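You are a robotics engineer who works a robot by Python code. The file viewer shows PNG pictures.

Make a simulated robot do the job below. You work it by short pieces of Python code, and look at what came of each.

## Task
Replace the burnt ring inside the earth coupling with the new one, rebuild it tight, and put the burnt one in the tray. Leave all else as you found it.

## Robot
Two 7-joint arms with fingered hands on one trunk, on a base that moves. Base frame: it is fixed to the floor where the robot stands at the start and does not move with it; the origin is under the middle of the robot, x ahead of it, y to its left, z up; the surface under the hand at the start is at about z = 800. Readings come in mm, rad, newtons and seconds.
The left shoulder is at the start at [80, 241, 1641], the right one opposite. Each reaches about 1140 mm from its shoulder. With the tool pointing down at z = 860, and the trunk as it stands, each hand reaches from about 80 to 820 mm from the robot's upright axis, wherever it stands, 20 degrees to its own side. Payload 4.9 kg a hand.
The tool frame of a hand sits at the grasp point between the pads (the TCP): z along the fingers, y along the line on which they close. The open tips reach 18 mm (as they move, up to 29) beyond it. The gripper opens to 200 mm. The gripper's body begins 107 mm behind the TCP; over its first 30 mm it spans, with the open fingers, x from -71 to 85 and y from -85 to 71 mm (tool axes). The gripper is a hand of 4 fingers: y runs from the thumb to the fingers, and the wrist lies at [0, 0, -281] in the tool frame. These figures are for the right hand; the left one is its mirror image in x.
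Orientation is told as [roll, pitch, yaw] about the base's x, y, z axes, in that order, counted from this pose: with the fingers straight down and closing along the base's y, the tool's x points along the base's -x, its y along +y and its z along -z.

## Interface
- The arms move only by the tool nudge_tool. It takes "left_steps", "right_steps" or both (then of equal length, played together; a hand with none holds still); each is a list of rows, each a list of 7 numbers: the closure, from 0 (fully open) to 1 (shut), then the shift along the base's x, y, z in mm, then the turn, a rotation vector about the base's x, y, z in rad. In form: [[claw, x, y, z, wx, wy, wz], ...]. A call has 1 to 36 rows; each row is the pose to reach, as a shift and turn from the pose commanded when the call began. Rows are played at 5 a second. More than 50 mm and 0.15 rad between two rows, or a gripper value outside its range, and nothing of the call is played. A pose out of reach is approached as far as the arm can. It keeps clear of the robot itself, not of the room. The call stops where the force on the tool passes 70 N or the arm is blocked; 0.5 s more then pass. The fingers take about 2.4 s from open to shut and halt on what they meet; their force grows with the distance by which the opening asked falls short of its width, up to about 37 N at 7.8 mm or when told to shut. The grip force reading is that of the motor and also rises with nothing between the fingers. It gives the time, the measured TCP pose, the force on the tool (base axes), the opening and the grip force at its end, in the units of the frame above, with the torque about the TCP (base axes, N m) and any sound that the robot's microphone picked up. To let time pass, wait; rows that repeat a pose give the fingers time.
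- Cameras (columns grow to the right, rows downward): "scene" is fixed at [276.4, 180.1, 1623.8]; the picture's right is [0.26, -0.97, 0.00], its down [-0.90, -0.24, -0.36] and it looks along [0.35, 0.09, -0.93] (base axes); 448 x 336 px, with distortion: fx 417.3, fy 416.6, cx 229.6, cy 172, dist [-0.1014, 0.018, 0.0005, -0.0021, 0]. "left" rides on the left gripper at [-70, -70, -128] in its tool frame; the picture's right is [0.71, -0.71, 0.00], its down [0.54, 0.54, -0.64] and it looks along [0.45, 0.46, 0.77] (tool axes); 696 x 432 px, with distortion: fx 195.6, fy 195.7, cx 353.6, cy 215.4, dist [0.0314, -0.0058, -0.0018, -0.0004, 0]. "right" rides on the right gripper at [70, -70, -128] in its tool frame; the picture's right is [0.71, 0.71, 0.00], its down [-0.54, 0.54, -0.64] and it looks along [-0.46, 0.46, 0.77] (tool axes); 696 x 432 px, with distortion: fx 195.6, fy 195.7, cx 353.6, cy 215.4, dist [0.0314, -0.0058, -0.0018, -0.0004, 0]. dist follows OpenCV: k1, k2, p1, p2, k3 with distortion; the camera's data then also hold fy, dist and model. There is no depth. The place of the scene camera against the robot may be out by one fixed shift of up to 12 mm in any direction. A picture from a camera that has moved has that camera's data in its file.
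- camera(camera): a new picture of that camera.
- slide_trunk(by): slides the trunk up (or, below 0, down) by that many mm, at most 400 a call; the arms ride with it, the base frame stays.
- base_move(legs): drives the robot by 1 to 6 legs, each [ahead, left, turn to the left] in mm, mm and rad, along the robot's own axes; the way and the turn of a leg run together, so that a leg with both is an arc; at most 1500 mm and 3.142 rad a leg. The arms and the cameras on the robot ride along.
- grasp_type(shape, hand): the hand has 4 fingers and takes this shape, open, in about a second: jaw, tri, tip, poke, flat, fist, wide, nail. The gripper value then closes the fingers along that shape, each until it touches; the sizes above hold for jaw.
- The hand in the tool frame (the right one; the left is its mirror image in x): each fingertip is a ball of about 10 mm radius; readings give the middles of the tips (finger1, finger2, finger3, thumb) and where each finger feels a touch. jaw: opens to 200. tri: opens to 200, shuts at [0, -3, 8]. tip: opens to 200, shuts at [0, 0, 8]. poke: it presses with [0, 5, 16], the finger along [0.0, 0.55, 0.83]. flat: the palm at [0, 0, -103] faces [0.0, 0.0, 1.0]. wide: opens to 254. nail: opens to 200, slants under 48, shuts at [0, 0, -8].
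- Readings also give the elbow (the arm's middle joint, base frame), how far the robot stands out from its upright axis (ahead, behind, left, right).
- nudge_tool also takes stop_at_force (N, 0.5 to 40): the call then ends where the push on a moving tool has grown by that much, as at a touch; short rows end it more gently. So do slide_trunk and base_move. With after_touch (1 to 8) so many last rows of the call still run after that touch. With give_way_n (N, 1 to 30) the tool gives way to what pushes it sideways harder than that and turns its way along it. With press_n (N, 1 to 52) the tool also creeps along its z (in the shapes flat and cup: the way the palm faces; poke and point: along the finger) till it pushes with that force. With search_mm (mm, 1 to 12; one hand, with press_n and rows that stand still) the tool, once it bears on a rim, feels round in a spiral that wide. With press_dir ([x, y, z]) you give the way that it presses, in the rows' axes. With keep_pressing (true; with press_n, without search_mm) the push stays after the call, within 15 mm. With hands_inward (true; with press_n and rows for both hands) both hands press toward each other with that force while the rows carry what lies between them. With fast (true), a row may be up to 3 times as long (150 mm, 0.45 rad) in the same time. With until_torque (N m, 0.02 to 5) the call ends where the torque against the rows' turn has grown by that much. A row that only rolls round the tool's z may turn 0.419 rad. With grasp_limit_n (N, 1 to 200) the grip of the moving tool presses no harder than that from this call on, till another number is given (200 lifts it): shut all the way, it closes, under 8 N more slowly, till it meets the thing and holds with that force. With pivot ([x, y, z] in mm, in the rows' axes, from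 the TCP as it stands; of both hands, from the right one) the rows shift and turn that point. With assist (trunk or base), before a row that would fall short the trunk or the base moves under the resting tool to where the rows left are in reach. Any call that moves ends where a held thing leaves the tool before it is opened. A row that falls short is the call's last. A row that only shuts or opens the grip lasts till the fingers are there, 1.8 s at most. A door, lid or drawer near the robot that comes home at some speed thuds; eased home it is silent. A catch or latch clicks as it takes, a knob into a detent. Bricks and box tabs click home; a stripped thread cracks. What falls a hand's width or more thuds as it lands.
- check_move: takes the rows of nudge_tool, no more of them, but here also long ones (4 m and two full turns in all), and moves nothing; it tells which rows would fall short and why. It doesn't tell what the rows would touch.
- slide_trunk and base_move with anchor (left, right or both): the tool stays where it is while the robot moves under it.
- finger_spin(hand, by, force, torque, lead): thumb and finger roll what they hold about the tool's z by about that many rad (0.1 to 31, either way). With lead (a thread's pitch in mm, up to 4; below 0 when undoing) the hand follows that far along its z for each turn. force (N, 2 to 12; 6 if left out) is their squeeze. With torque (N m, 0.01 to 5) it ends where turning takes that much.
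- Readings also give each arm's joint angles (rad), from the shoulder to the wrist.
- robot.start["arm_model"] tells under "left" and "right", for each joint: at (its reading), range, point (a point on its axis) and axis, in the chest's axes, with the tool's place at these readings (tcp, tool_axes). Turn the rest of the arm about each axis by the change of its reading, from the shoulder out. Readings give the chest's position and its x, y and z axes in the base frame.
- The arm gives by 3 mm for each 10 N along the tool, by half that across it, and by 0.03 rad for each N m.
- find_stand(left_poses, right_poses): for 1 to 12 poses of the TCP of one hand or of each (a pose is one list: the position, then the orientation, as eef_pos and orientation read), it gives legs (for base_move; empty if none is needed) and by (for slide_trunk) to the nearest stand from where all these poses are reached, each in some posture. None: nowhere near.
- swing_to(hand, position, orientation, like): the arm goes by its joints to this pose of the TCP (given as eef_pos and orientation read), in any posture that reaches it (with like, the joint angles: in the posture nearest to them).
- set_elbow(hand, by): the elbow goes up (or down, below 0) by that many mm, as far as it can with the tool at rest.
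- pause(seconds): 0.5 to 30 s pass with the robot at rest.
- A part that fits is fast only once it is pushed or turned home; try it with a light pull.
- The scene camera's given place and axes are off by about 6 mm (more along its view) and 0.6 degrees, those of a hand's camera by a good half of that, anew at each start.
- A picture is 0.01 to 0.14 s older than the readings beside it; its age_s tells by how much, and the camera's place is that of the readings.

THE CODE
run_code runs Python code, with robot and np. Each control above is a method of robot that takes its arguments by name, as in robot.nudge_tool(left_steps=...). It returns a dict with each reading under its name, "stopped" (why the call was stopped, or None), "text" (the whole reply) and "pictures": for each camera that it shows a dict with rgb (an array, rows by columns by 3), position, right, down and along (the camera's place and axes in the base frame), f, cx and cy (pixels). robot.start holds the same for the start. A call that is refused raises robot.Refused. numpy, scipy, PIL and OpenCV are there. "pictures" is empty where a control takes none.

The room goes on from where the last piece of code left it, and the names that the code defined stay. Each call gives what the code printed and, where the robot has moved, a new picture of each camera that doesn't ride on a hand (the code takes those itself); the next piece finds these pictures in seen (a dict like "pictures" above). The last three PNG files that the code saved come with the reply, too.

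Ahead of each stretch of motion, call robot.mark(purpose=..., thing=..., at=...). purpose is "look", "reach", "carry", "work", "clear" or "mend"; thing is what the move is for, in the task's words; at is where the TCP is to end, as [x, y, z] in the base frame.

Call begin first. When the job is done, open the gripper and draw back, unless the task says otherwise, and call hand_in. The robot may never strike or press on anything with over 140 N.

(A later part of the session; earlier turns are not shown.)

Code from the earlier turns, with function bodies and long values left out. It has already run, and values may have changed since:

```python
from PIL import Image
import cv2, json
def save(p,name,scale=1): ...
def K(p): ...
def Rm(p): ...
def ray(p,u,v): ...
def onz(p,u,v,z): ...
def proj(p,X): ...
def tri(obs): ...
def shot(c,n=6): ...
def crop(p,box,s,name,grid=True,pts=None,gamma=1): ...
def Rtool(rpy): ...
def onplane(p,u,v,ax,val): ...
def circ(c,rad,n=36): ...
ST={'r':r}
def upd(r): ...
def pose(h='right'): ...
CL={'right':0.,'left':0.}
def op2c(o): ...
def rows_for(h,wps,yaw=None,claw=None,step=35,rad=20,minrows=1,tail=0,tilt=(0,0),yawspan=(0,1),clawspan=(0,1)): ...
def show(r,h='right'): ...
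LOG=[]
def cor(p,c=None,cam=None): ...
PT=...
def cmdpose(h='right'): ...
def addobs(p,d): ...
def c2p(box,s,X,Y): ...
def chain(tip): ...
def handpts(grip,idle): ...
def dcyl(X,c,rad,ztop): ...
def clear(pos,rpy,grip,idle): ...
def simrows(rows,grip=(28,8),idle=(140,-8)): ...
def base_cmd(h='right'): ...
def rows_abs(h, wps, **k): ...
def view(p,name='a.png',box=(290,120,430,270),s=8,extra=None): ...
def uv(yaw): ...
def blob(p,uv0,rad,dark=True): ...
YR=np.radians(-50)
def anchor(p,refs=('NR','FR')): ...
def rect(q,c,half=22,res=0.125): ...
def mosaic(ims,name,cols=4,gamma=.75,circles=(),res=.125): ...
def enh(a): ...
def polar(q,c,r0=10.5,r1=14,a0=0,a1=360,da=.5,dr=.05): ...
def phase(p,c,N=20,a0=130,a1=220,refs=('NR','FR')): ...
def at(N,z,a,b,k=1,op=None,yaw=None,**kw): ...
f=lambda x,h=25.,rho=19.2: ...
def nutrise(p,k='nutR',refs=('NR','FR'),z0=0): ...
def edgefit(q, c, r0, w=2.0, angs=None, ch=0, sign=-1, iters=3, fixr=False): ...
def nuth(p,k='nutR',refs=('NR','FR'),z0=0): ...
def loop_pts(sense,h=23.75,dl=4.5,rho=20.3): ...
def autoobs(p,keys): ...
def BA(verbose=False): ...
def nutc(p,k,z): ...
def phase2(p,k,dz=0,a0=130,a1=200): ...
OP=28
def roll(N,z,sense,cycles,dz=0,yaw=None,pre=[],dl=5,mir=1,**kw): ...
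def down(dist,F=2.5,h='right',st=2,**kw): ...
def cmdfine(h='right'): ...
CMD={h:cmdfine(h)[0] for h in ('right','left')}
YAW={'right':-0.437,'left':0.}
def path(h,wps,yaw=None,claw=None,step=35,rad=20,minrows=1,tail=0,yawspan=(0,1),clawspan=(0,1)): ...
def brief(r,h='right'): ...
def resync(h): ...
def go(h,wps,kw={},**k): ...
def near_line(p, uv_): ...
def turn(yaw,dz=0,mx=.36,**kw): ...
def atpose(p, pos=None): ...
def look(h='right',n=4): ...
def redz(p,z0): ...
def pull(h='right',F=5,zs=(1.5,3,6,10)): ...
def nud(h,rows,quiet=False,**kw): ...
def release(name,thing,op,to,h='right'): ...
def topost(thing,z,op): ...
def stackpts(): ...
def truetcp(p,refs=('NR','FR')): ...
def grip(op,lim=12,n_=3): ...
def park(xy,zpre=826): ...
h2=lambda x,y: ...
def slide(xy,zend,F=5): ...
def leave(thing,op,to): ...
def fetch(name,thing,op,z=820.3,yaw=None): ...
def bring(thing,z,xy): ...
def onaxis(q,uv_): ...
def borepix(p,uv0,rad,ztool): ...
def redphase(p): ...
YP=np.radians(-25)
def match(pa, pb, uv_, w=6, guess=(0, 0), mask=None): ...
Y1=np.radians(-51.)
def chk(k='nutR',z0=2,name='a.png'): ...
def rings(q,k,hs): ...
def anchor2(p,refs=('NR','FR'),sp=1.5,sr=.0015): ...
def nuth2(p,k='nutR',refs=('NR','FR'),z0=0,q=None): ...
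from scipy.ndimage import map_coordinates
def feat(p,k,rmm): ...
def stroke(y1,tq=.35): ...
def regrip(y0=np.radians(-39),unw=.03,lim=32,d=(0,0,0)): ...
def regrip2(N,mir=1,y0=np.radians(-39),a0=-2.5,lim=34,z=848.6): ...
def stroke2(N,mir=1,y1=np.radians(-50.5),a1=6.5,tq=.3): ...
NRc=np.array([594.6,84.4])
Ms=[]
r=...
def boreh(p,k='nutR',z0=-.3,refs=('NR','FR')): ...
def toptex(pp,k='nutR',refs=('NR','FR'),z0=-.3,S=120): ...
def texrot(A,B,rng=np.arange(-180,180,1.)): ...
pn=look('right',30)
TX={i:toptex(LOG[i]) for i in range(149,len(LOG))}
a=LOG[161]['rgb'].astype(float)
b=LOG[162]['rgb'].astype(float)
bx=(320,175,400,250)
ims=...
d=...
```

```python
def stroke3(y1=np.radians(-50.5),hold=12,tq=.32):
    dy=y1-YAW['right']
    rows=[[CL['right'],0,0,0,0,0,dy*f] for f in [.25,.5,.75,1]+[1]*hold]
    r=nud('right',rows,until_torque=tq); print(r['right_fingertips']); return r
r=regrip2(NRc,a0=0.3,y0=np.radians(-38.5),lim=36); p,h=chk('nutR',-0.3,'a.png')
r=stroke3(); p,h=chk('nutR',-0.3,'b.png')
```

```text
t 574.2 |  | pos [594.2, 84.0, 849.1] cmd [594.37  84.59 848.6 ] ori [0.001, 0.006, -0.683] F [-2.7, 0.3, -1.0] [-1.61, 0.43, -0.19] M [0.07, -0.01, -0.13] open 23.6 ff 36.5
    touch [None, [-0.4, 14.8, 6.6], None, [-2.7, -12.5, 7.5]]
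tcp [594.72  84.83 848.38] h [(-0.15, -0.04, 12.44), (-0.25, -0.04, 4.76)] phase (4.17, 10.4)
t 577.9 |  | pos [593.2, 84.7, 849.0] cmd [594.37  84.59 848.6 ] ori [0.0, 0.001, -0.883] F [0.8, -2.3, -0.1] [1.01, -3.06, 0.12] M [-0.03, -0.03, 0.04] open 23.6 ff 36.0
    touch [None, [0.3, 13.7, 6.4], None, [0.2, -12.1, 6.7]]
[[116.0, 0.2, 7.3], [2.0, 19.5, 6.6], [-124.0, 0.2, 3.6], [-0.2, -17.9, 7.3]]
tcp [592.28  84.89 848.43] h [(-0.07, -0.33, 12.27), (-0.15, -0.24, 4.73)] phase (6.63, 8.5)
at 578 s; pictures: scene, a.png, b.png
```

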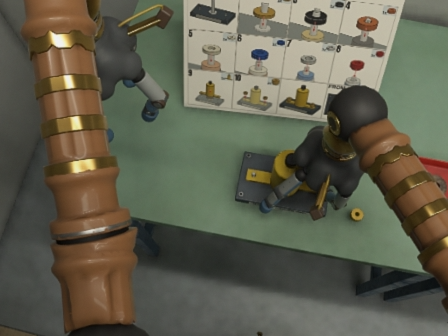

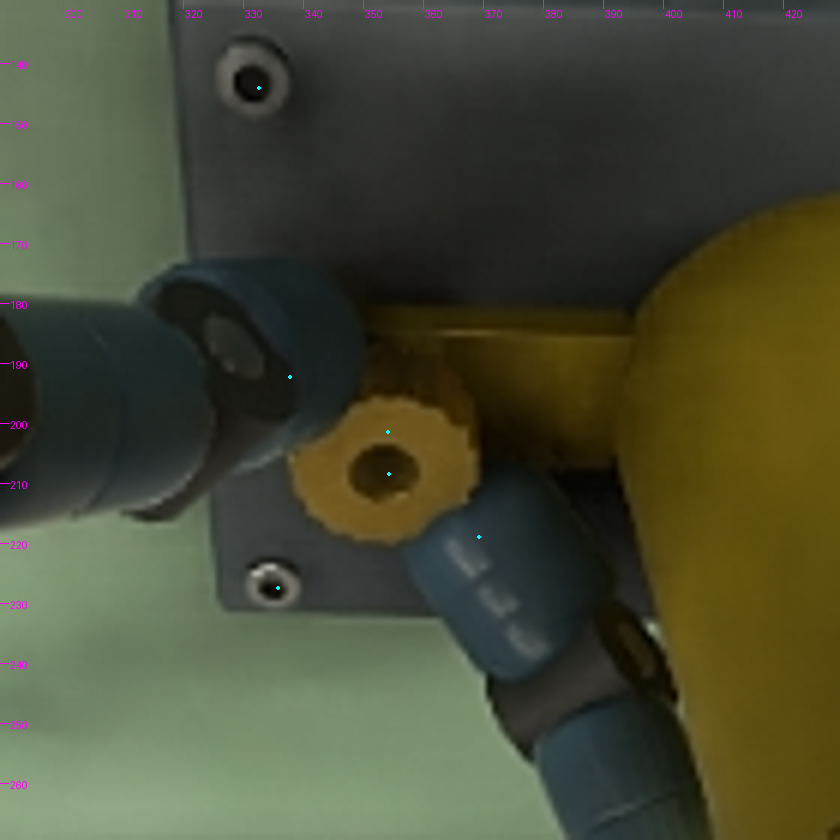

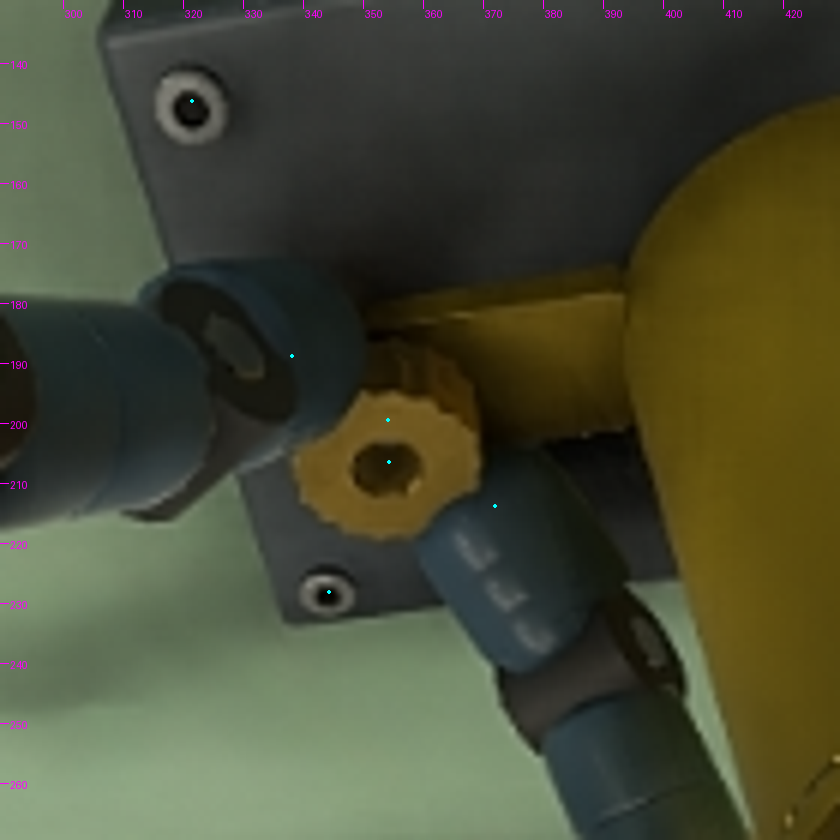

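```python
for i,pp in enumerate(LOG):
    if pp.get('cam')=='right' and np.hypot(*(pp['tcp'][:2]-PT['nutL'][:2]))<15 and pp['tcp'][2]<875:
        try:
            a=nuth(pp,'nutL',('NL',),z0=0.3); a=nuth(pp,'nutL',('NL',),z0=a[0][0]); a=nuth(pp,'nutL',('NL',),z0=a[0][0]); q=cor(pp); c=nutc(pp,'nutL',PT['nutL'][2]+a[0][0])
            print(i,pp['tcp'],round(np.degrees(pp['ori'][2]),1),pp['tips'][[1,3]].tolist(),a[0],phase2(pp,'nutL',a[0][0]),proj(q,c)[0].round(1))
        except Exception as e: print(i,e)
for i in range(0,10):
    pp=LOG[i]
    if pp.get('cam')=='right': 
        try:
            c=nutc(pp,'nutR',PT['nutR'][2]); print(i,pp['tcp'],round(np.degrees(pp['ori'][2]),1),pp['tips'][[1,3]].tolist(),phase2(pp,'nutR',0),proj(cor(pp),c)[0].round(1))
        except Exception as e: print(i,e)
```

```text
32 [584.1 215.1 848.1] -54.4 [[-0.3, 25.2, 7.0], [-0.2, -25.8, 8.2]] (0.61, -0.15, 12.47) (4.72, 6.7) [355. 208.]
33 [583.3 216.3 848.9] -50.4 [[-0.8, 19.1, 6.4], [-0.7, -17.6, 7.1]] (0.95, -0.28, 12.51) (5.82, 7.6) [354.8 208.8]
34 [583.3 216.5 849. ] -46.4 [[-0.8, 19.1, 6.4], [-0.7, -17.6, 7.1]] (0.29, -0.24, 12.51) (5.43, 10.9) [354.7 208.7]
35 [583.8 216.1 849.1] -42.4 [[-0.1, 19.2, 6.4], [-0.7, -17.6, 7.1]] (-0.1, -0.47, 12.49) (4.49, 15.8) [355.2 208.2]
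36 [585.5 214.4 846.7] -38.4 [[0.6, 18.6, 6.9], [-0.7, -17.6, 7.1]] (0.25, -0.35, 12.5) (5.62, 1.0) [355.7 208.1]
37 [591.8 209.2 848.7] -50.1 [[0.1, 22.9, 7.9], [-0.1, -18.5, 5.3]] (0.93, -0.15, 12.46) (6.33, 19.1) [361.9 201.7]
38 [591.  208.5 849. ] -50.1 [[0.1, 22.9, 7.9], [-0.1, -18.5, 5.3]] (2.03, -0.42, 12.59) (5.92, 12.5) [363.6 201.4]
39 [589.1 209.2 850.3] -50.1 [[0.1, 22.9, 7.9], [-0.3, -19.3, 7.1]] (2.64, -0.14, 12.49) (4.71, 4.3) [362.2 202. ]
40 [591.7 209.  849.8] -50.0 [[0.1, 22.9, 7.9], [0.0, -18.6, 5.9]] (3.2, -0.29, 12.53) (5.11, 3.1) [362.3 201.9]
41 [589.8 209.9 850.9] -50.0 [[0.1, 22.9, 7.9], [0.0, -18.6, 5.9]] (3.3, -0.04, 12.44) (6.72, 8.4) [361.5 203.6]
42 [586.3 214.3 854.2] -50.0 [[-0.1, 18.7, 6.6], [-0.2, -20.2, 6.5]] (3.76, -0.19, 12.44) (6.97, 8.6) [354.7 205.8]
43 [590.9 208.9 850.3] -50.0 [[-0.2, 23.1, 8.5], [-0.6, -19.1, 6.1]] (-0.56, -1.51, 11.52) (2.82, 4.1) [363.7 204.5]
44 [585.5 215.7 864.6] -50.0 [[0.1, 20.6, 6.4], [0.5, -20.4, 6.7]] (-1.66, 0.61, 12.07) (0.9, 20.0) [350.9 190.5]
0 [590.3  82.9 894.4] -49.2 [[-0.7, 31.1, 8.3], [-0.5, -31.9, 8.2]] (6.58, 6.0) [355.  182.5]
1 [595.9  84.6 850.4] -48.7 [[-0.2, 28.9, 8.6], [0.4, -28.4, 7.7]] (6.65, 6.4) [354. 204.]
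2 [629.3  74.2 853. ] 6.6 [[0.1, 4.7, 7.7], [0.5, -7.7, 6.8]] (4.1, 17.5) [394.2 187.9]
3 [595.5  83.3 848.7] -53.1 [[-0.3, 30.1, 7.6], [-0.1, -29.0, 7.8]] (7.96, 2.8) [354.4 206.8]
4 [595.4  83.  848.4] -53.1 [[0.0, 19.3, 7.4], [0.1, -20.0, 7.8]] (10.06, 1.7) [355.4 206.5]
5 [595.2  83.7 847.7] -40.8 [[-1.4, 20.0, 6.8], [-0.7, -20.0, 7.8]] (7.2, 11.2) [355. 207.]
6 [599.3  86.5 847.7] -49.7 [[0.1, 23.7, 8.0], [-0.1, -24.6, 8.9]] (7.53, 10.5) [351.9 203.8]
7 [596.2  86.  847.4] -49.7 [[1.4, 17.0, 4.7], [0.4, -21.6, 7.8]] (8.82, 3.7) [351.1 206.4]
8 [596.2  88.2 849. ] -49.7 [[1.6, 16.4, 5.2], [0.1, -25.2, 9.4]] (7.25, 10.6) [349.3 205.4]
9 [590.2  90.4 848.8] -49.7 [[1.1, 23.6, 6.7], [-0.6, -24.9, 7.8]] (7.57, 8.1) [348.  211.8]
at 578 s; pictures: none, as the robot has not moved
```

```python
robot.mark(purpose="clear",thing="right knurled nut of the earth coupling",at=[594,84,872])
r=nud('right',[[op2c(34),0,0,0,0,0,0.015]]*2,quiet=True); print(r['right_opening'],r.get('right_touch'),r['right_moment'])
p,h=chk('nutR',-0.3,'b.png'); RDONE=p
robot.mark(purpose="reach",thing="left knurled nut of the earth coupling",at=[561.4,-9.9,819.6])
CMD['right']=cmdfine()[0]
rows=path('right',[[594.4,84,872],[561.4,-9.9,868],[561.4,-9.9,828]],yaw=YP,claw=op2c(38),rad=16,step=20,yawspan=(.35,.8),clawspan=(.3,.6),tail=1)
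cl_=simrows(rows,(28,8),(145,-12)); print(len(rows),cl_.round(1)); assert cl_.min()>3
r=nud('right',rows)
p=look('right',6); q=cor(p)
c,rr,e=edgefit(q,[561.4,-9.9,818.4],4.6,3,None,(1,0,-1),1); c,rr,e=edgefit(q,c,4.6,1.5,None,(1,0,-1),1); print(c,rr,e,'rel tcp',c-p['tcp'],cmdfine()[0],proj(q,c[None]))
view(p,'a.png',box=(290,130,430,270),extra=[c])
```

```text
33.5 None [0.0, 0.0, 0.0]
tcp [592.8   85.5  848.35] h [(-0.28, -0.15, 12.42), (-0.41, -0.19, 4.79)] phase (6.81, 8.5)
11 [10.4 13.  21.2 27.7 34.6 44.8 56.3 58.5 58.5 58.5 58.5]
t 582.1 |  | pos [562.7, -11.2, 828.6] cmd [561.4  -9.9 828. ] ori [0.003, 0.006, -0.437] F [-0.4, -0.3, 0.9]  M [0.01, 0.01, 0.03] open 36.9 ff 0.0
[562.16 -11.43 818.4 ] 4.377791282572459 0.11544172969839828 rel tcp [ -0.54  -0.23 -10.2 ] [561.26  -9.98 827.66] [[354.61 202.63]]
at 582 s; pictures: scene, b.png, a.png
```

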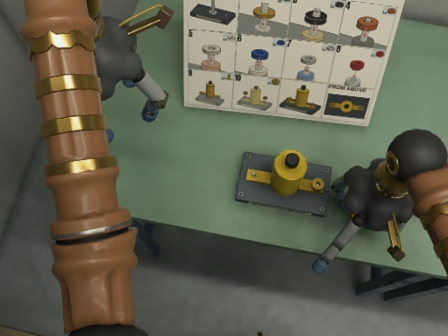

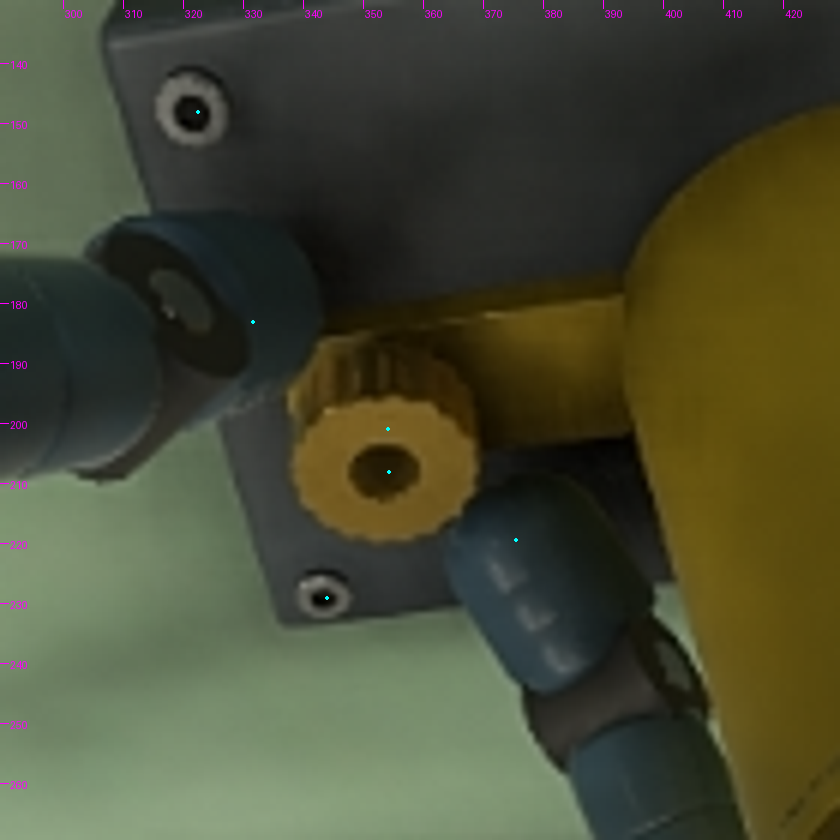

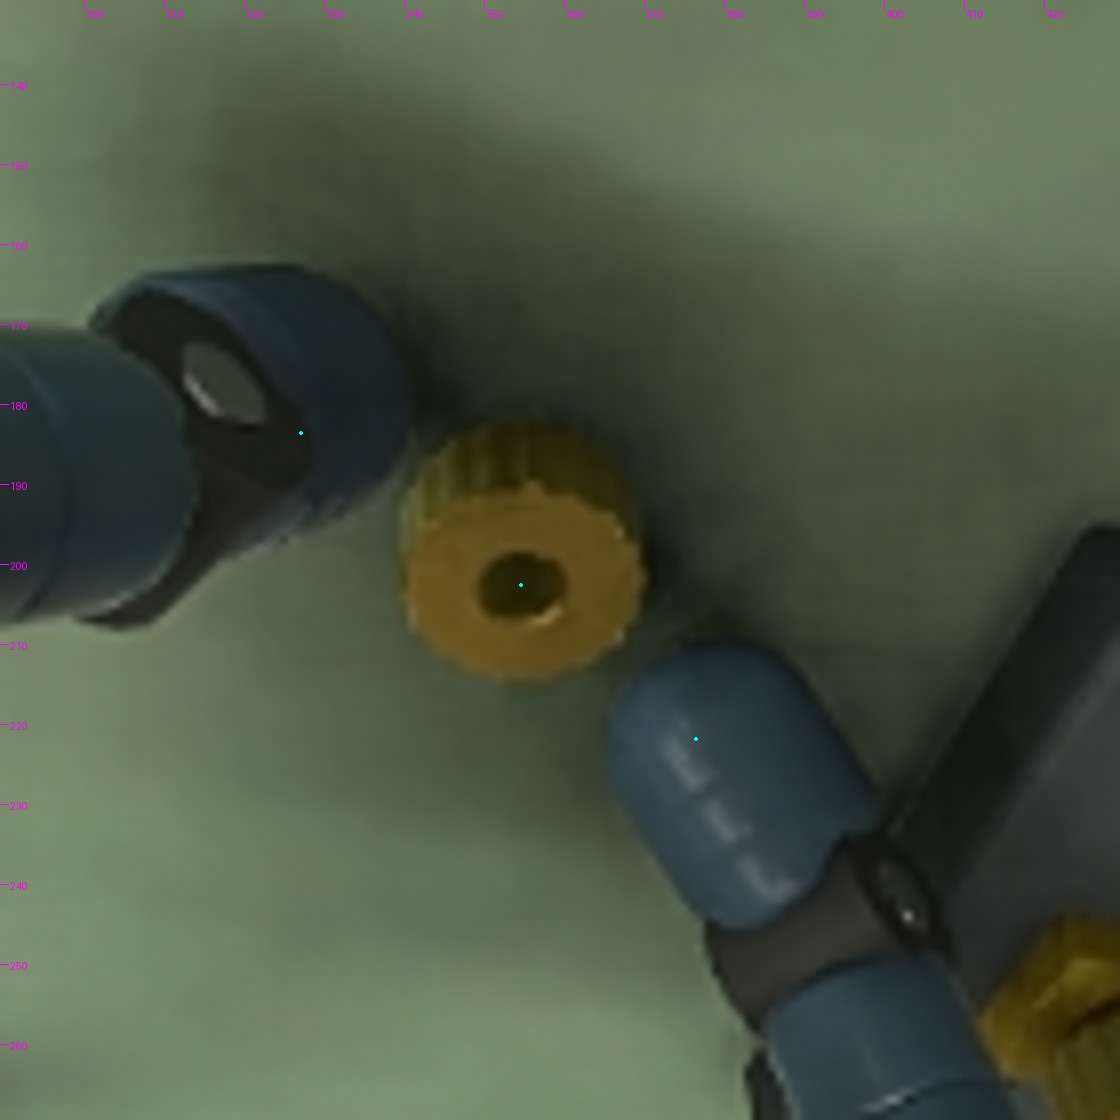

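```python
r=nud('right',[[CL['right'],0,0,-4,0,0,0],[CL['right'],0,0,-7.3,0,0,0]],quiet=True)
r=grip(14,12); print(r['right_fingertips'])
p=look('right',6); q=cor(p)
c,rr,e=edgefit(q,onz(q,354.5,207,818.4),4.6,2.5,None,(1,0,-1),1); c,rr,e=edgefit(q,c,4.6,1.5,None,(1,0,-1),1); print(c,rr,e,'rel tcp',c-p['tcp'],proj(q,c[None]))
GL0=p; view(p,'a.png',box=(290,130,430,270),extra=[c])
Y0=np.radians(-41.5)
rows=path('right',[[561.4,-9.9,880],[575,60,982],[585.3,232,982],[585.3,230,885],[585.3,216,868],[585.3,216,863]],yaw=Y0,rad=25,step=30,yawspan=(.1,.5),tail=1)
print(len(rows),simrows(rows,(20,7),(125,2)).round(1)); print(np.array(rows)[:,1:4]+CMD['right'])
print(robot.check_move(right_steps=rows)['text'][:400])
```

```text
t 584.6 |  | pos [560.9, -11.5, 820.6] cmd [561.4  -9.9 820.7] ori [0.003, 0.003, -0.439] F [0.0, 0.5, -0.1] [-0.19, 0.16, 0.34] M [0.01, 0.0, 0.03] open 25.3 ff 12.1
    touch [None, [-0.1, 12.3, 6.2], None, [0.0, -12.2, 7.2]]
[[125.9, -0.3, 0.2], [-0.1, 18.9, 6.2], [-124.8, 0.2, 2.0], [-0.5, -20.4, 8.0]]
[562.22 -11.11 818.4 ] 4.523418248293803 0.1158845528035699 rel tcp [ 1.32  0.39 -2.2 ] [[353.52 208.36]]
21 [65.9 65.9 65.6 61.2 57.2 55.3 53.6 52.3 38.3 21.4 19.5 20.8 28.3 42.7 33.9 21.1 15.4 12.8  7.5  3.9  3.9]
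[[561.4   -9.9  833.98]
 [561.4   -9.9  850.4 ]
 [561.65  -8.62 869.52]
 [562.94  -1.96 889.98]
 [565.39  10.61 909.92]
 [568.17  24.91 930.8 ]
 [571.11  40.   952.82]
 [574.12  57.83 973.84]
 [576.48  84.66 981.99]
 [578.21 113.55 982.  ]
 [579.94 142.44 982.  ]
 [581.65 170.99 982.  ]
 [583.31 198.84 982.  ]
 [584.86 224.52 976.79]
 [585.3  231.41 953.23]
 [585.3  230.92 929.51]
 [585.3  230.47 907.88]
 [585.3  229.27 888.76]
 [585.3  221.39 874.54]
 [585.3  216.   863.  ]
 [585.3  216.   863.  ]]
every row is in reach
right fingertips at the last pose, as now bent (base frame): [[491.0, 300.0, 862.0], [598.0, 230.0, 857.0], [678.0, 133.0, 860.0], [572.0, 201.0, 856.0]]
at 585 s; pictures: scene, a.png
```

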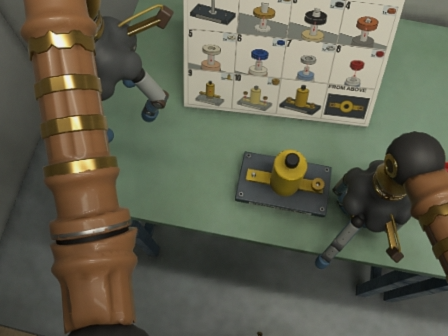

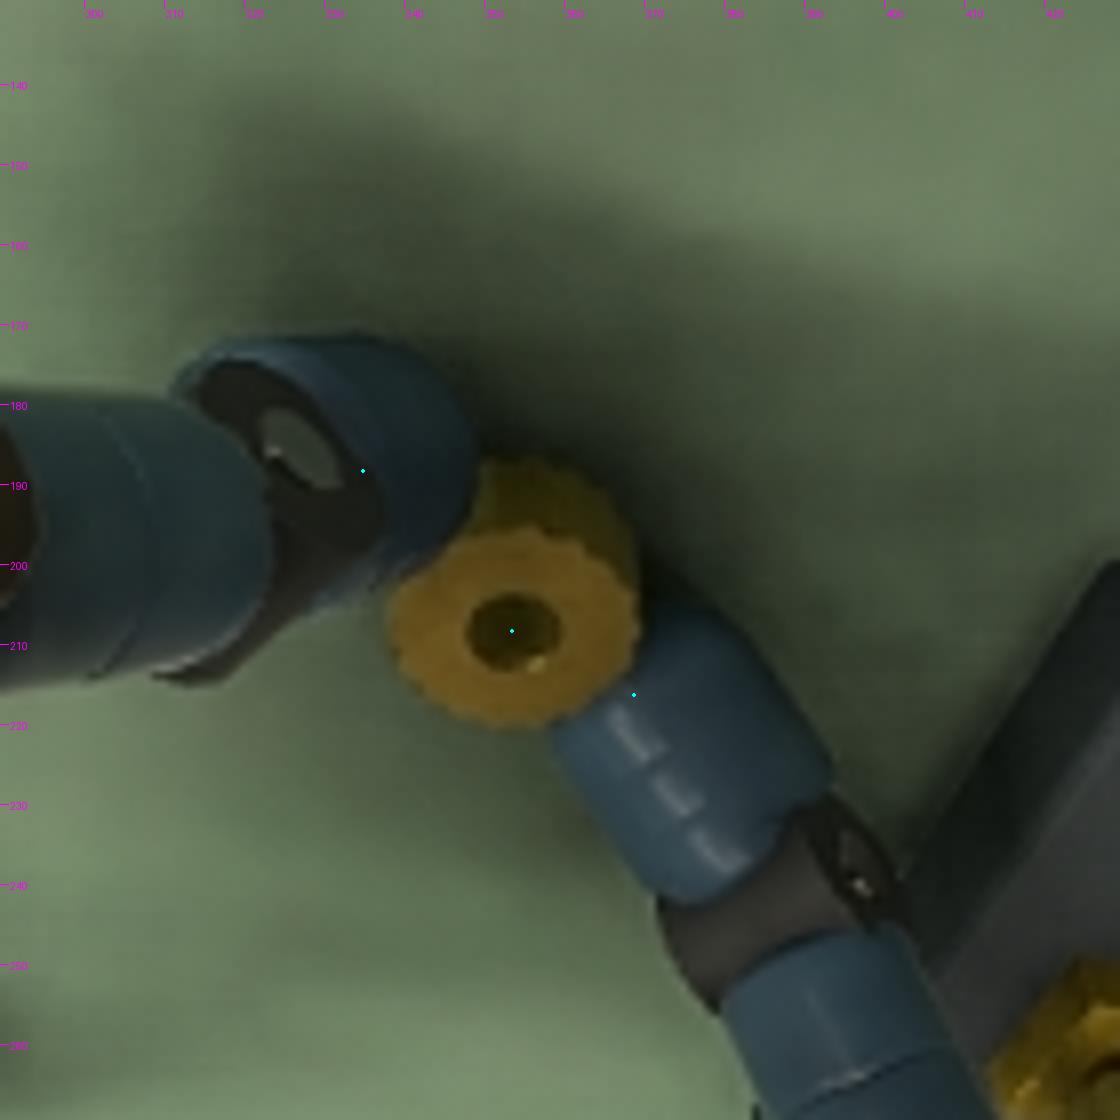

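```python
robot.mark(purpose="carry",thing="left knurled nut of the earth coupling",at=[585.2,216.1,851])
u_,v_=uv(Y0); tgt=np.array([585.3,216.0,864])+1.0*v_
rows=path('right',[[561.4,-9.9,880],[575,60,982],[585.3,228,982],[585.3,226,888],[tgt[0],tgt[1],872],tgt],yaw=Y0,rad=25,step=26,yawspan=(.1,.5),tail=1)
cl_=simrows(rows,(20,7),(125,2)); print(len(rows),cl_.round(1)); assert cl_.min()>3
r=nud('right',rows); print(cmdfine()[0])
p=look('right',8); q=anchor(p,('NL',)); print(truetcp(p,('NL',))[0])
c,rr,e=edgefit(q,onz(q,353.6,208.4,p['tcp'][2]-1.2),4.6,1.8,None,(1,0,-1),1); print(c,rr,e,proj(q,c[None]))
view(p,'a.png',box=(280,120,440,280),s=7,extra=[c])
```

```text
23 [65.9 65.9 66.2 63.2 58.8 56.5 54.7 54.2 51.6 38.6 22.7 19.5 21.  23.2 34.9 38.9 25.3 15.3 11.7  9.8  6.1  4.9  4.9]
t 589.5 |  | pos [585.1, 215.6, 863.4] cmd [584.55 216.66 864.  ] ori [0.0, -0.002, -0.726] F [0.0, -0.3, 0.1]  M [0.0, 0.0, -0.02] open 24.6 ff 11.6
    touch [None, [-0.6, 13.0, 7.7], None, [-0.3, -11.1, 7.3]]
[584.56 216.66 863.68]
[585.29 215.55 863.46]
[586.74 216.22 862.2 ] 4.60807293634433 0.08059112085928177 [[354.01 208.72]]
at 589 s; pictures: scene, a.png
```

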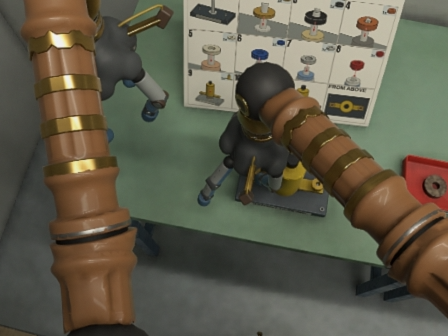

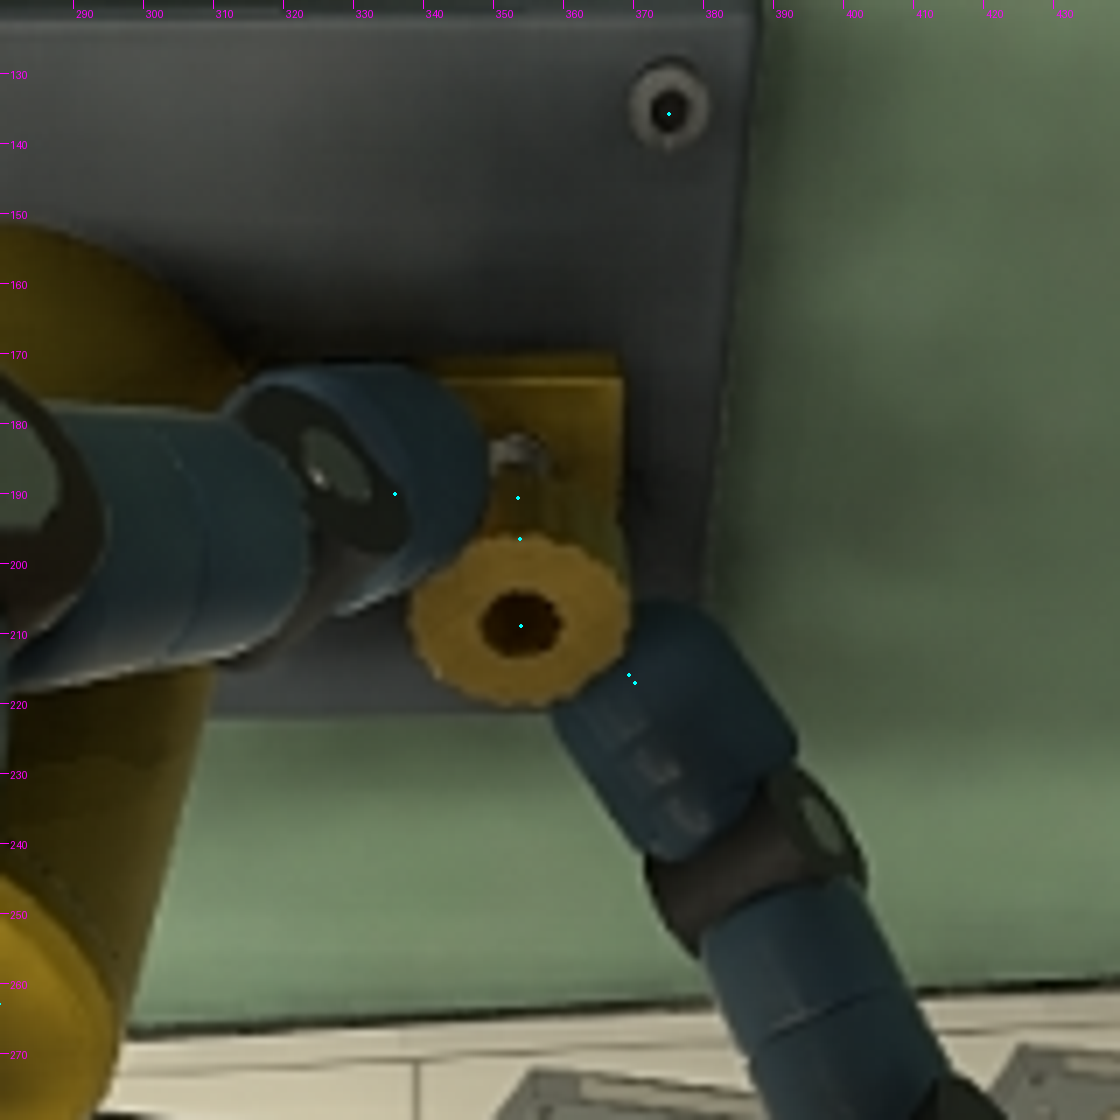

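```python
dx,dy=-1.0,-0.15
rows=[[CL['right'],dx*min(1,z/3),dy*min(1,z/3),-float(z),0,0,0] for z in (1.5,3,4.5,6,7.5,9,10.5,12,13.5,15,16.5,18)]
r=nud('right',rows,stop_at_force=2.5)
p,h=chk('nutL',3.6)
```

```text
t 591.8 | stopped in row 9 (right hand): the force on the tool changed by as much as was asked; the  | pos [584.5, 217.3, 850.7] cmd [583.67 216.62 852.45] ori [0.0, -0.002, -0.726] F [1.4, 1.2, -0.7]  M [0.04, 0.02, 0.03] open 24.4 ff 12.3
    touch [None, [-0.2, 13.5, 6.9], None, [1.4, -12.4, 6.6]]
tcp [584.66 217.52 850.79] h [(3.68, -0.43, 12.48), (3.95, -0.04, 4.84)] phase (6.6, 16.9)
at 592 s; pictures: scene, a.png
```

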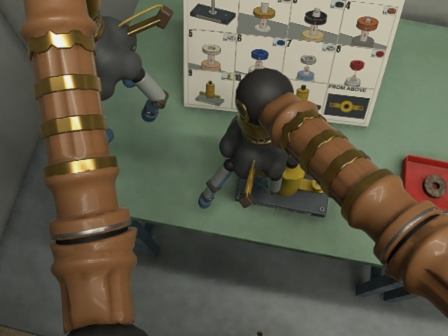

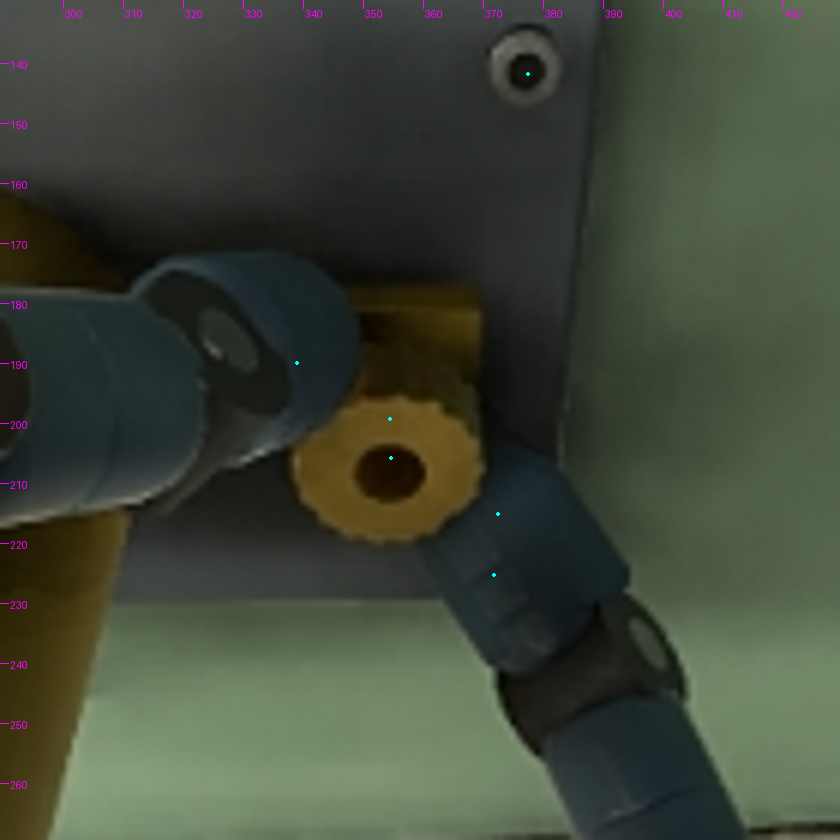

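```python
robot.mark(purpose="work",thing="left knurled nut of the earth coupling",at=[585.2,216.1,848])
dy=Y1-YAW['right']
rows=[[CL['right'],0,0,0,0,0,dy*f] for f in (0,.33,.66,1)]
print(simrows(rows,(20,7),(125,2)).round(1))
r=nud('right',rows,press_n=3)
p,h=chk('nutL',3.8,'a.png')
r=pull(F=6,zs=(1,2,3,4))
p,h=chk('nutL',3.8,'b.png')
```

```text
[6.1 8.6 8.5 5.1]
t 592.9 |  | pos [583.8, 216.2, 850.2] cmd [583.67 216.62 849.95] ori [0.0, 0.006, -0.895] F [0.6, -0.1, 4.1]  M [0.02, 0.0, 0.0] open 24.6 ff 11.4
    touch [None, [-0.4, 11.4, 7.1], None, [1.3, -11.4, 7.2]]
tcp [584.65 215.86 850.48] h [(4.03, -0.63, 12.42), (4.07, -0.31, 4.78)] phase (8.21, 6.7)
t 594.1 |  | pos [584.8, 218.0, 850.9] cmd [583.67 216.62 853.95] ori [0.0, 0.008, -0.894] F [1.5, -0.6, -4.4]  M [0.01, -0.02, 0.0] open 24.4 ff 12.5
    touch [None, [0.5, 12.9, 7.8], None, [0.3, -12.1, 6.7]]
tcp [584.44 218.21 850.78] h [(3.8, -0.11, 12.4), (3.99, -0.03, 4.82)] phase (5.34, 5.4)
at 594 s; pictures: scene, a.png, b.png
```

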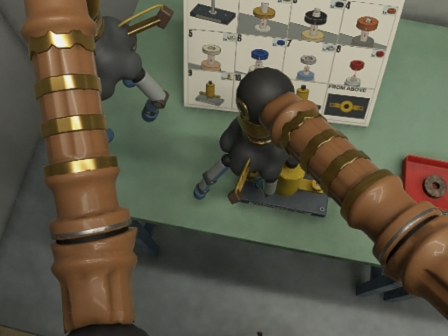

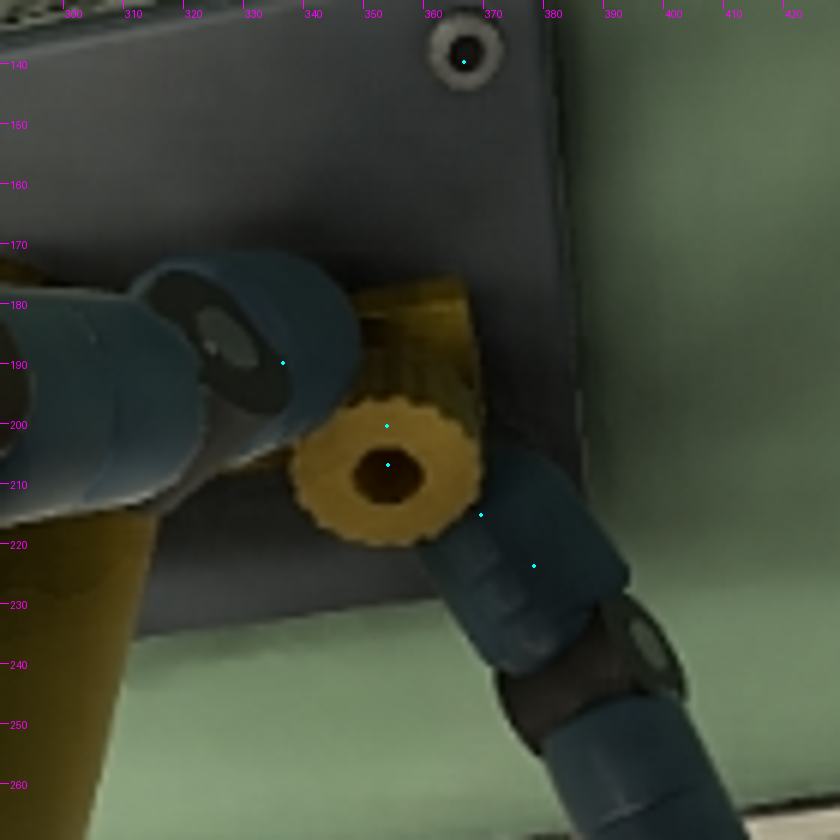

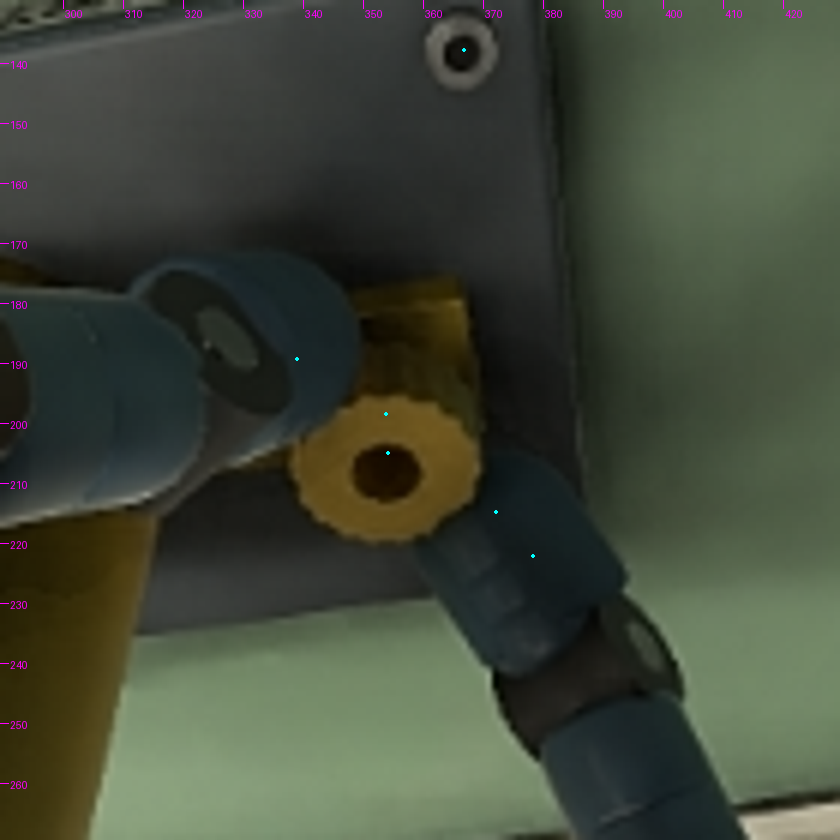

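```python
NL_=np.array([584.9,215.8,846.7])
c=cmdfine()[0]; CMD['right']=c; d=np.array([NL_[0],NL_[1],850.8])-c; dy=YR-YAW['right']
rows=[[CL['right'],0,0,d[2],0,0,0],[op2c(31),0,0,d[2],0,0,0],[op2c(31),*d,0,0,dy],[op2c(OP),*d,0,0,dy],[op2c(OP),*d,0,0,dy]]
r=nud('right',rows); print(r['right_fingertips'],r.get('right_touch'))
p,h=chk('nutL',3.8,'b.png')
if not r.get('right_touch'):
    r=roll(NL_,850.6,-1,3,pre=[(7.7,.5)],mir=-1)
    p,h=chk('nutL',3.1)
```

```text
t 595.9 |  | pos [584.4, 217.8, 851.2] cmd [584.9 215.8 850.8] ori [-0.001, 0.007, -0.87] F [-0.3, -0.4, 0.8] [-0.14, -0.25, 0.13] M [0.01, -0.01, 0.02] open 28.3 ff 0.0
[[145.8, -0.5, -13.2], [0.1, 23.1, 7.9], [-145.8, 0.4, -12.1], [0.4, -22.5, 8.2]] None
tcp [584.73 217.14 851.28] h [(4.29, -0.16, 12.38), (4.2, -0.03, 4.72)] phase (10.16, 4.4)
t 603.2 |  | pos [590.0, 210.3, 849.2] cmd [589.64 209.8  850.2 ] ori [0.001, 0.004, -0.871] F [-0.4, 0.2, 0.2]  M [-0.03, 0.04, 0.0] open 26.9 ff 0.1
tcp [589.94 209.19 849.08] h [(3.21, -0.21, 12.6), (3.27, -0.1, 4.73)] phase (5.6, 7.9)
at 603 s; pictures: scene, b.png, a.png
```

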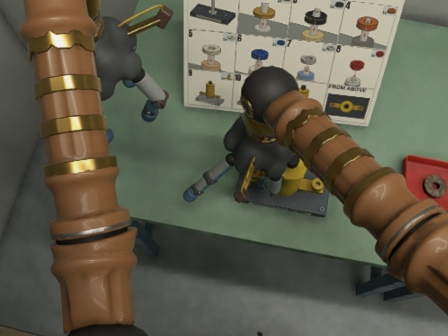

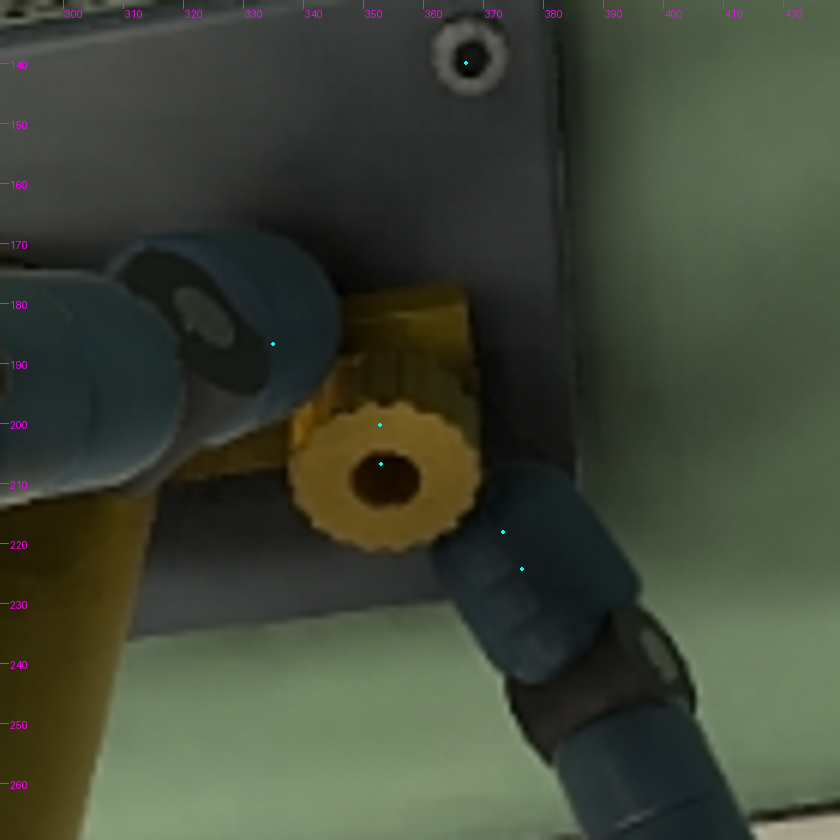

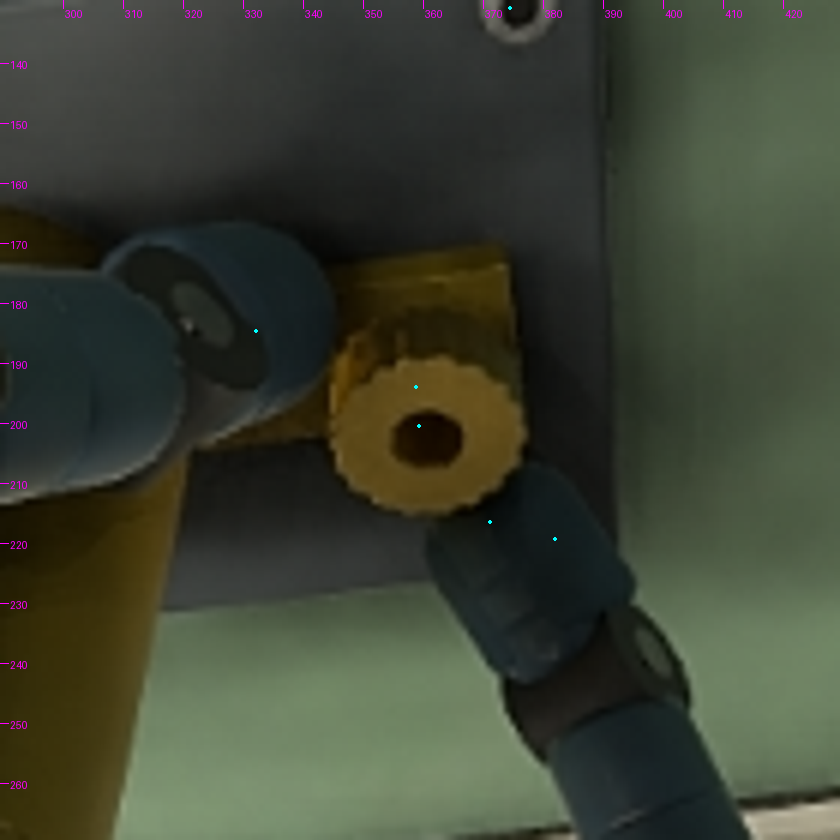

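```python
for i in range(4):
    r=roll(NL_,850.6 if i<2 else 850.0,-1,3,mir=-1,quiet=True); print(r['t'],r['stopped'],r['right_eef_pos'],r['right_contact_force'],r['right_opening'],r.get('right_touch'),[k for k in r if k not in robot.start])
    p,h=chk('nutL',h[0][0]-.7)
    if r['stopped'] or h[0][0]<0.45 or abs(h[1][1])>.8: break
```

```text
610.4 None [590.4, 209.5, 850.7] [-0.1, -0.6, -0.3] 28.3 None ["right joints allow a turn about the tool's z of"]
tcp [590.2  209.62 850.65] h [(2.3, -0.34, 12.5), (2.35, 0.06, 4.8)] phase (6.74, 6.8)
617.6 None [589.8, 209.2, 850.2] [-0.2, 1.0, -0.4] 28.0 None ["right joints allow a turn about the tool's z of"]
tcp [589.2  208.84 849.98] h [(1.81, -0.26, 12.49), (1.95, -0.03, 4.8)] phase (7.21, 11.4)
624.8 None [590.1, 209.9, 849.0] [-0.4, -0.5, 0.6] 27.7 None ["right joints allow a turn about the tool's z of"]
tcp [590.5  209.26 849.06] h [(1.12, -0.3, 12.52), (1.29, 0.04, 4.82)] phase (5.56, 11.3)
632.1 None [590.0, 210.0, 849.1] [-0.7, -0.2, 0.2] 27.7 None ["right joints allow a turn about the tool's z of"]
tcp [590.41 209.35 849.17] h [(0.58, -0.23, 12.55), (0.61, 0.01, 4.78)] phase (7.9, 6.7)
at 632 s; pictures: scene, a.png
```

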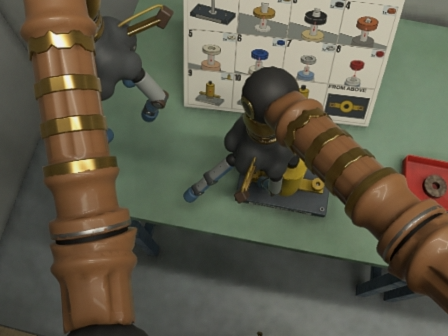

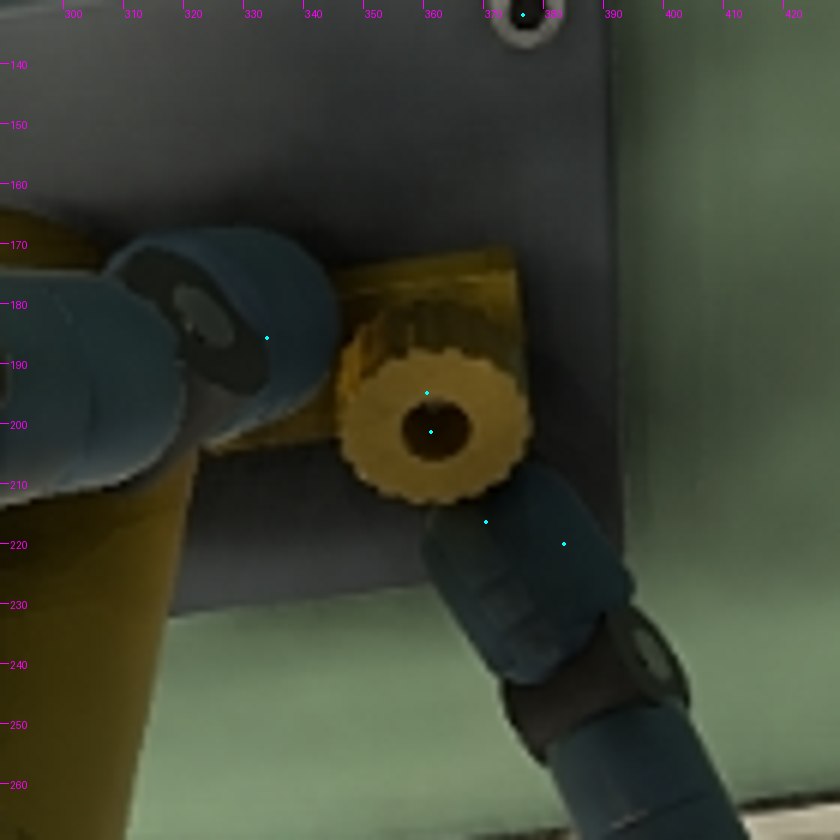

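```python
r=roll(NL_,849.8,-1,3,mir=-1,quiet=True); print(r['t'],r['stopped'],r['right_eef_pos'],r['right_contact_force'],r['right_opening'],r.get('right_touch'))
p,h=chk('nutL',0)
```

```text
639.2 None [590.6, 209.7, 848.6] [-0.5, 0.3, -0.2] 27.7 None
tcp [590.94 209.15 848.65] h [(0.25, -0.28, 12.56), (0.4, -0.09, 4.81)] phase (6.28, 1.9)
at 639 s; pictures: scene, a.png
```

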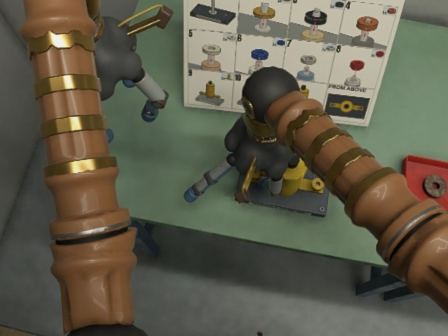

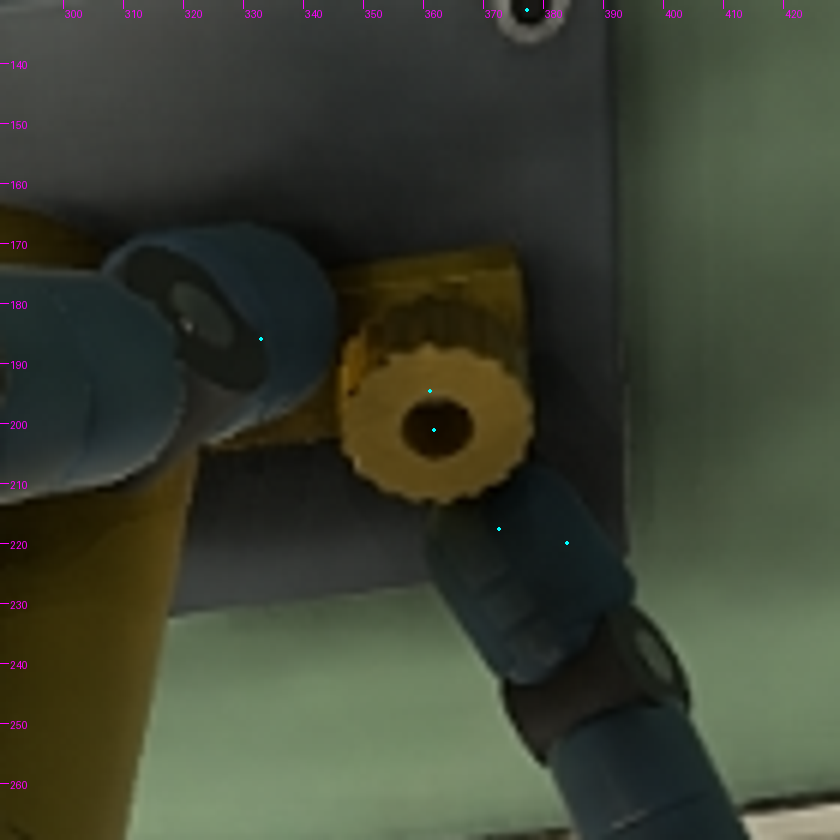

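```python
def relh(i,j,k='nutL'):
    # nut-top shift against the plate between two pictures from nearly the same pose (px, down positive)
    out=[]
    for pp in (LOG[i],LOG[j]):
        q=anchor(pp,('NL',)); c,rr,e=edgefit(q,PT[k]+[0,0,.3],4.6,1.8,None,0,1); g=pp['rgb'].astype(float)[...,0]
        u0,v0=proj(q,c)[0]
        def edge(uc,va,vb,sg):
            vs=np.arange(va,vb,.1); pr=np.mean([map_coordinates(g,[vs-.14*du*(sg!=0),np.full_like(vs,uc+du)],order=3) for du in (-2,-1,0,1,2)],0); d=np.abs(np.gradient(pr)); w=np.clip(d-.5*d.max(),0,None); return (w*vs).sum()/w.sum()
        out.append((round(v0-feat(pp,'NL',3.6)[0][1],2),round(edge(u0-22,v0+24,v0+36,1)-v0,2)))
    return out
print([relh(i,i+1)[1] for i in range(len(LOG)-7,len(LOG)-1)])
r=roll(NL_,849.8,-1,1,mir=-1,dl=6.5,quiet=True); print(r['t'],r['stopped'],r['right_eef_pos'],r['right_contact_force'],r['right_opening'],r.get('right_touch'))
p,h=chk('nutL',0); print(relh(-2,-1))
```

```text
[(np.float64(72.1), np.float64(26.48)), (np.float64(71.55), np.float64(27.1)), (np.float64(71.25), np.float64(27.4)), (np.float64(70.69), np.float64(28.05)), (np.float64(70.12), np.float64(29.04)), (np.float64(70.36), np.float64(28.59))]
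642.6 None [589.7, 211.0, 848.9] [0.5, 0.4, -0.1] 27.8 None
tcp [588.84 211.74 848.69] h [(0.57, -0.14, 12.58), (0.65, -0.07, 4.76)] phase (6.13, 15.4)
[(np.float64(70.36), np.float64(28.59)), (np.float64(70.01), np.float64(29.84))]
at 643 s; pictures: scene, a.png
```

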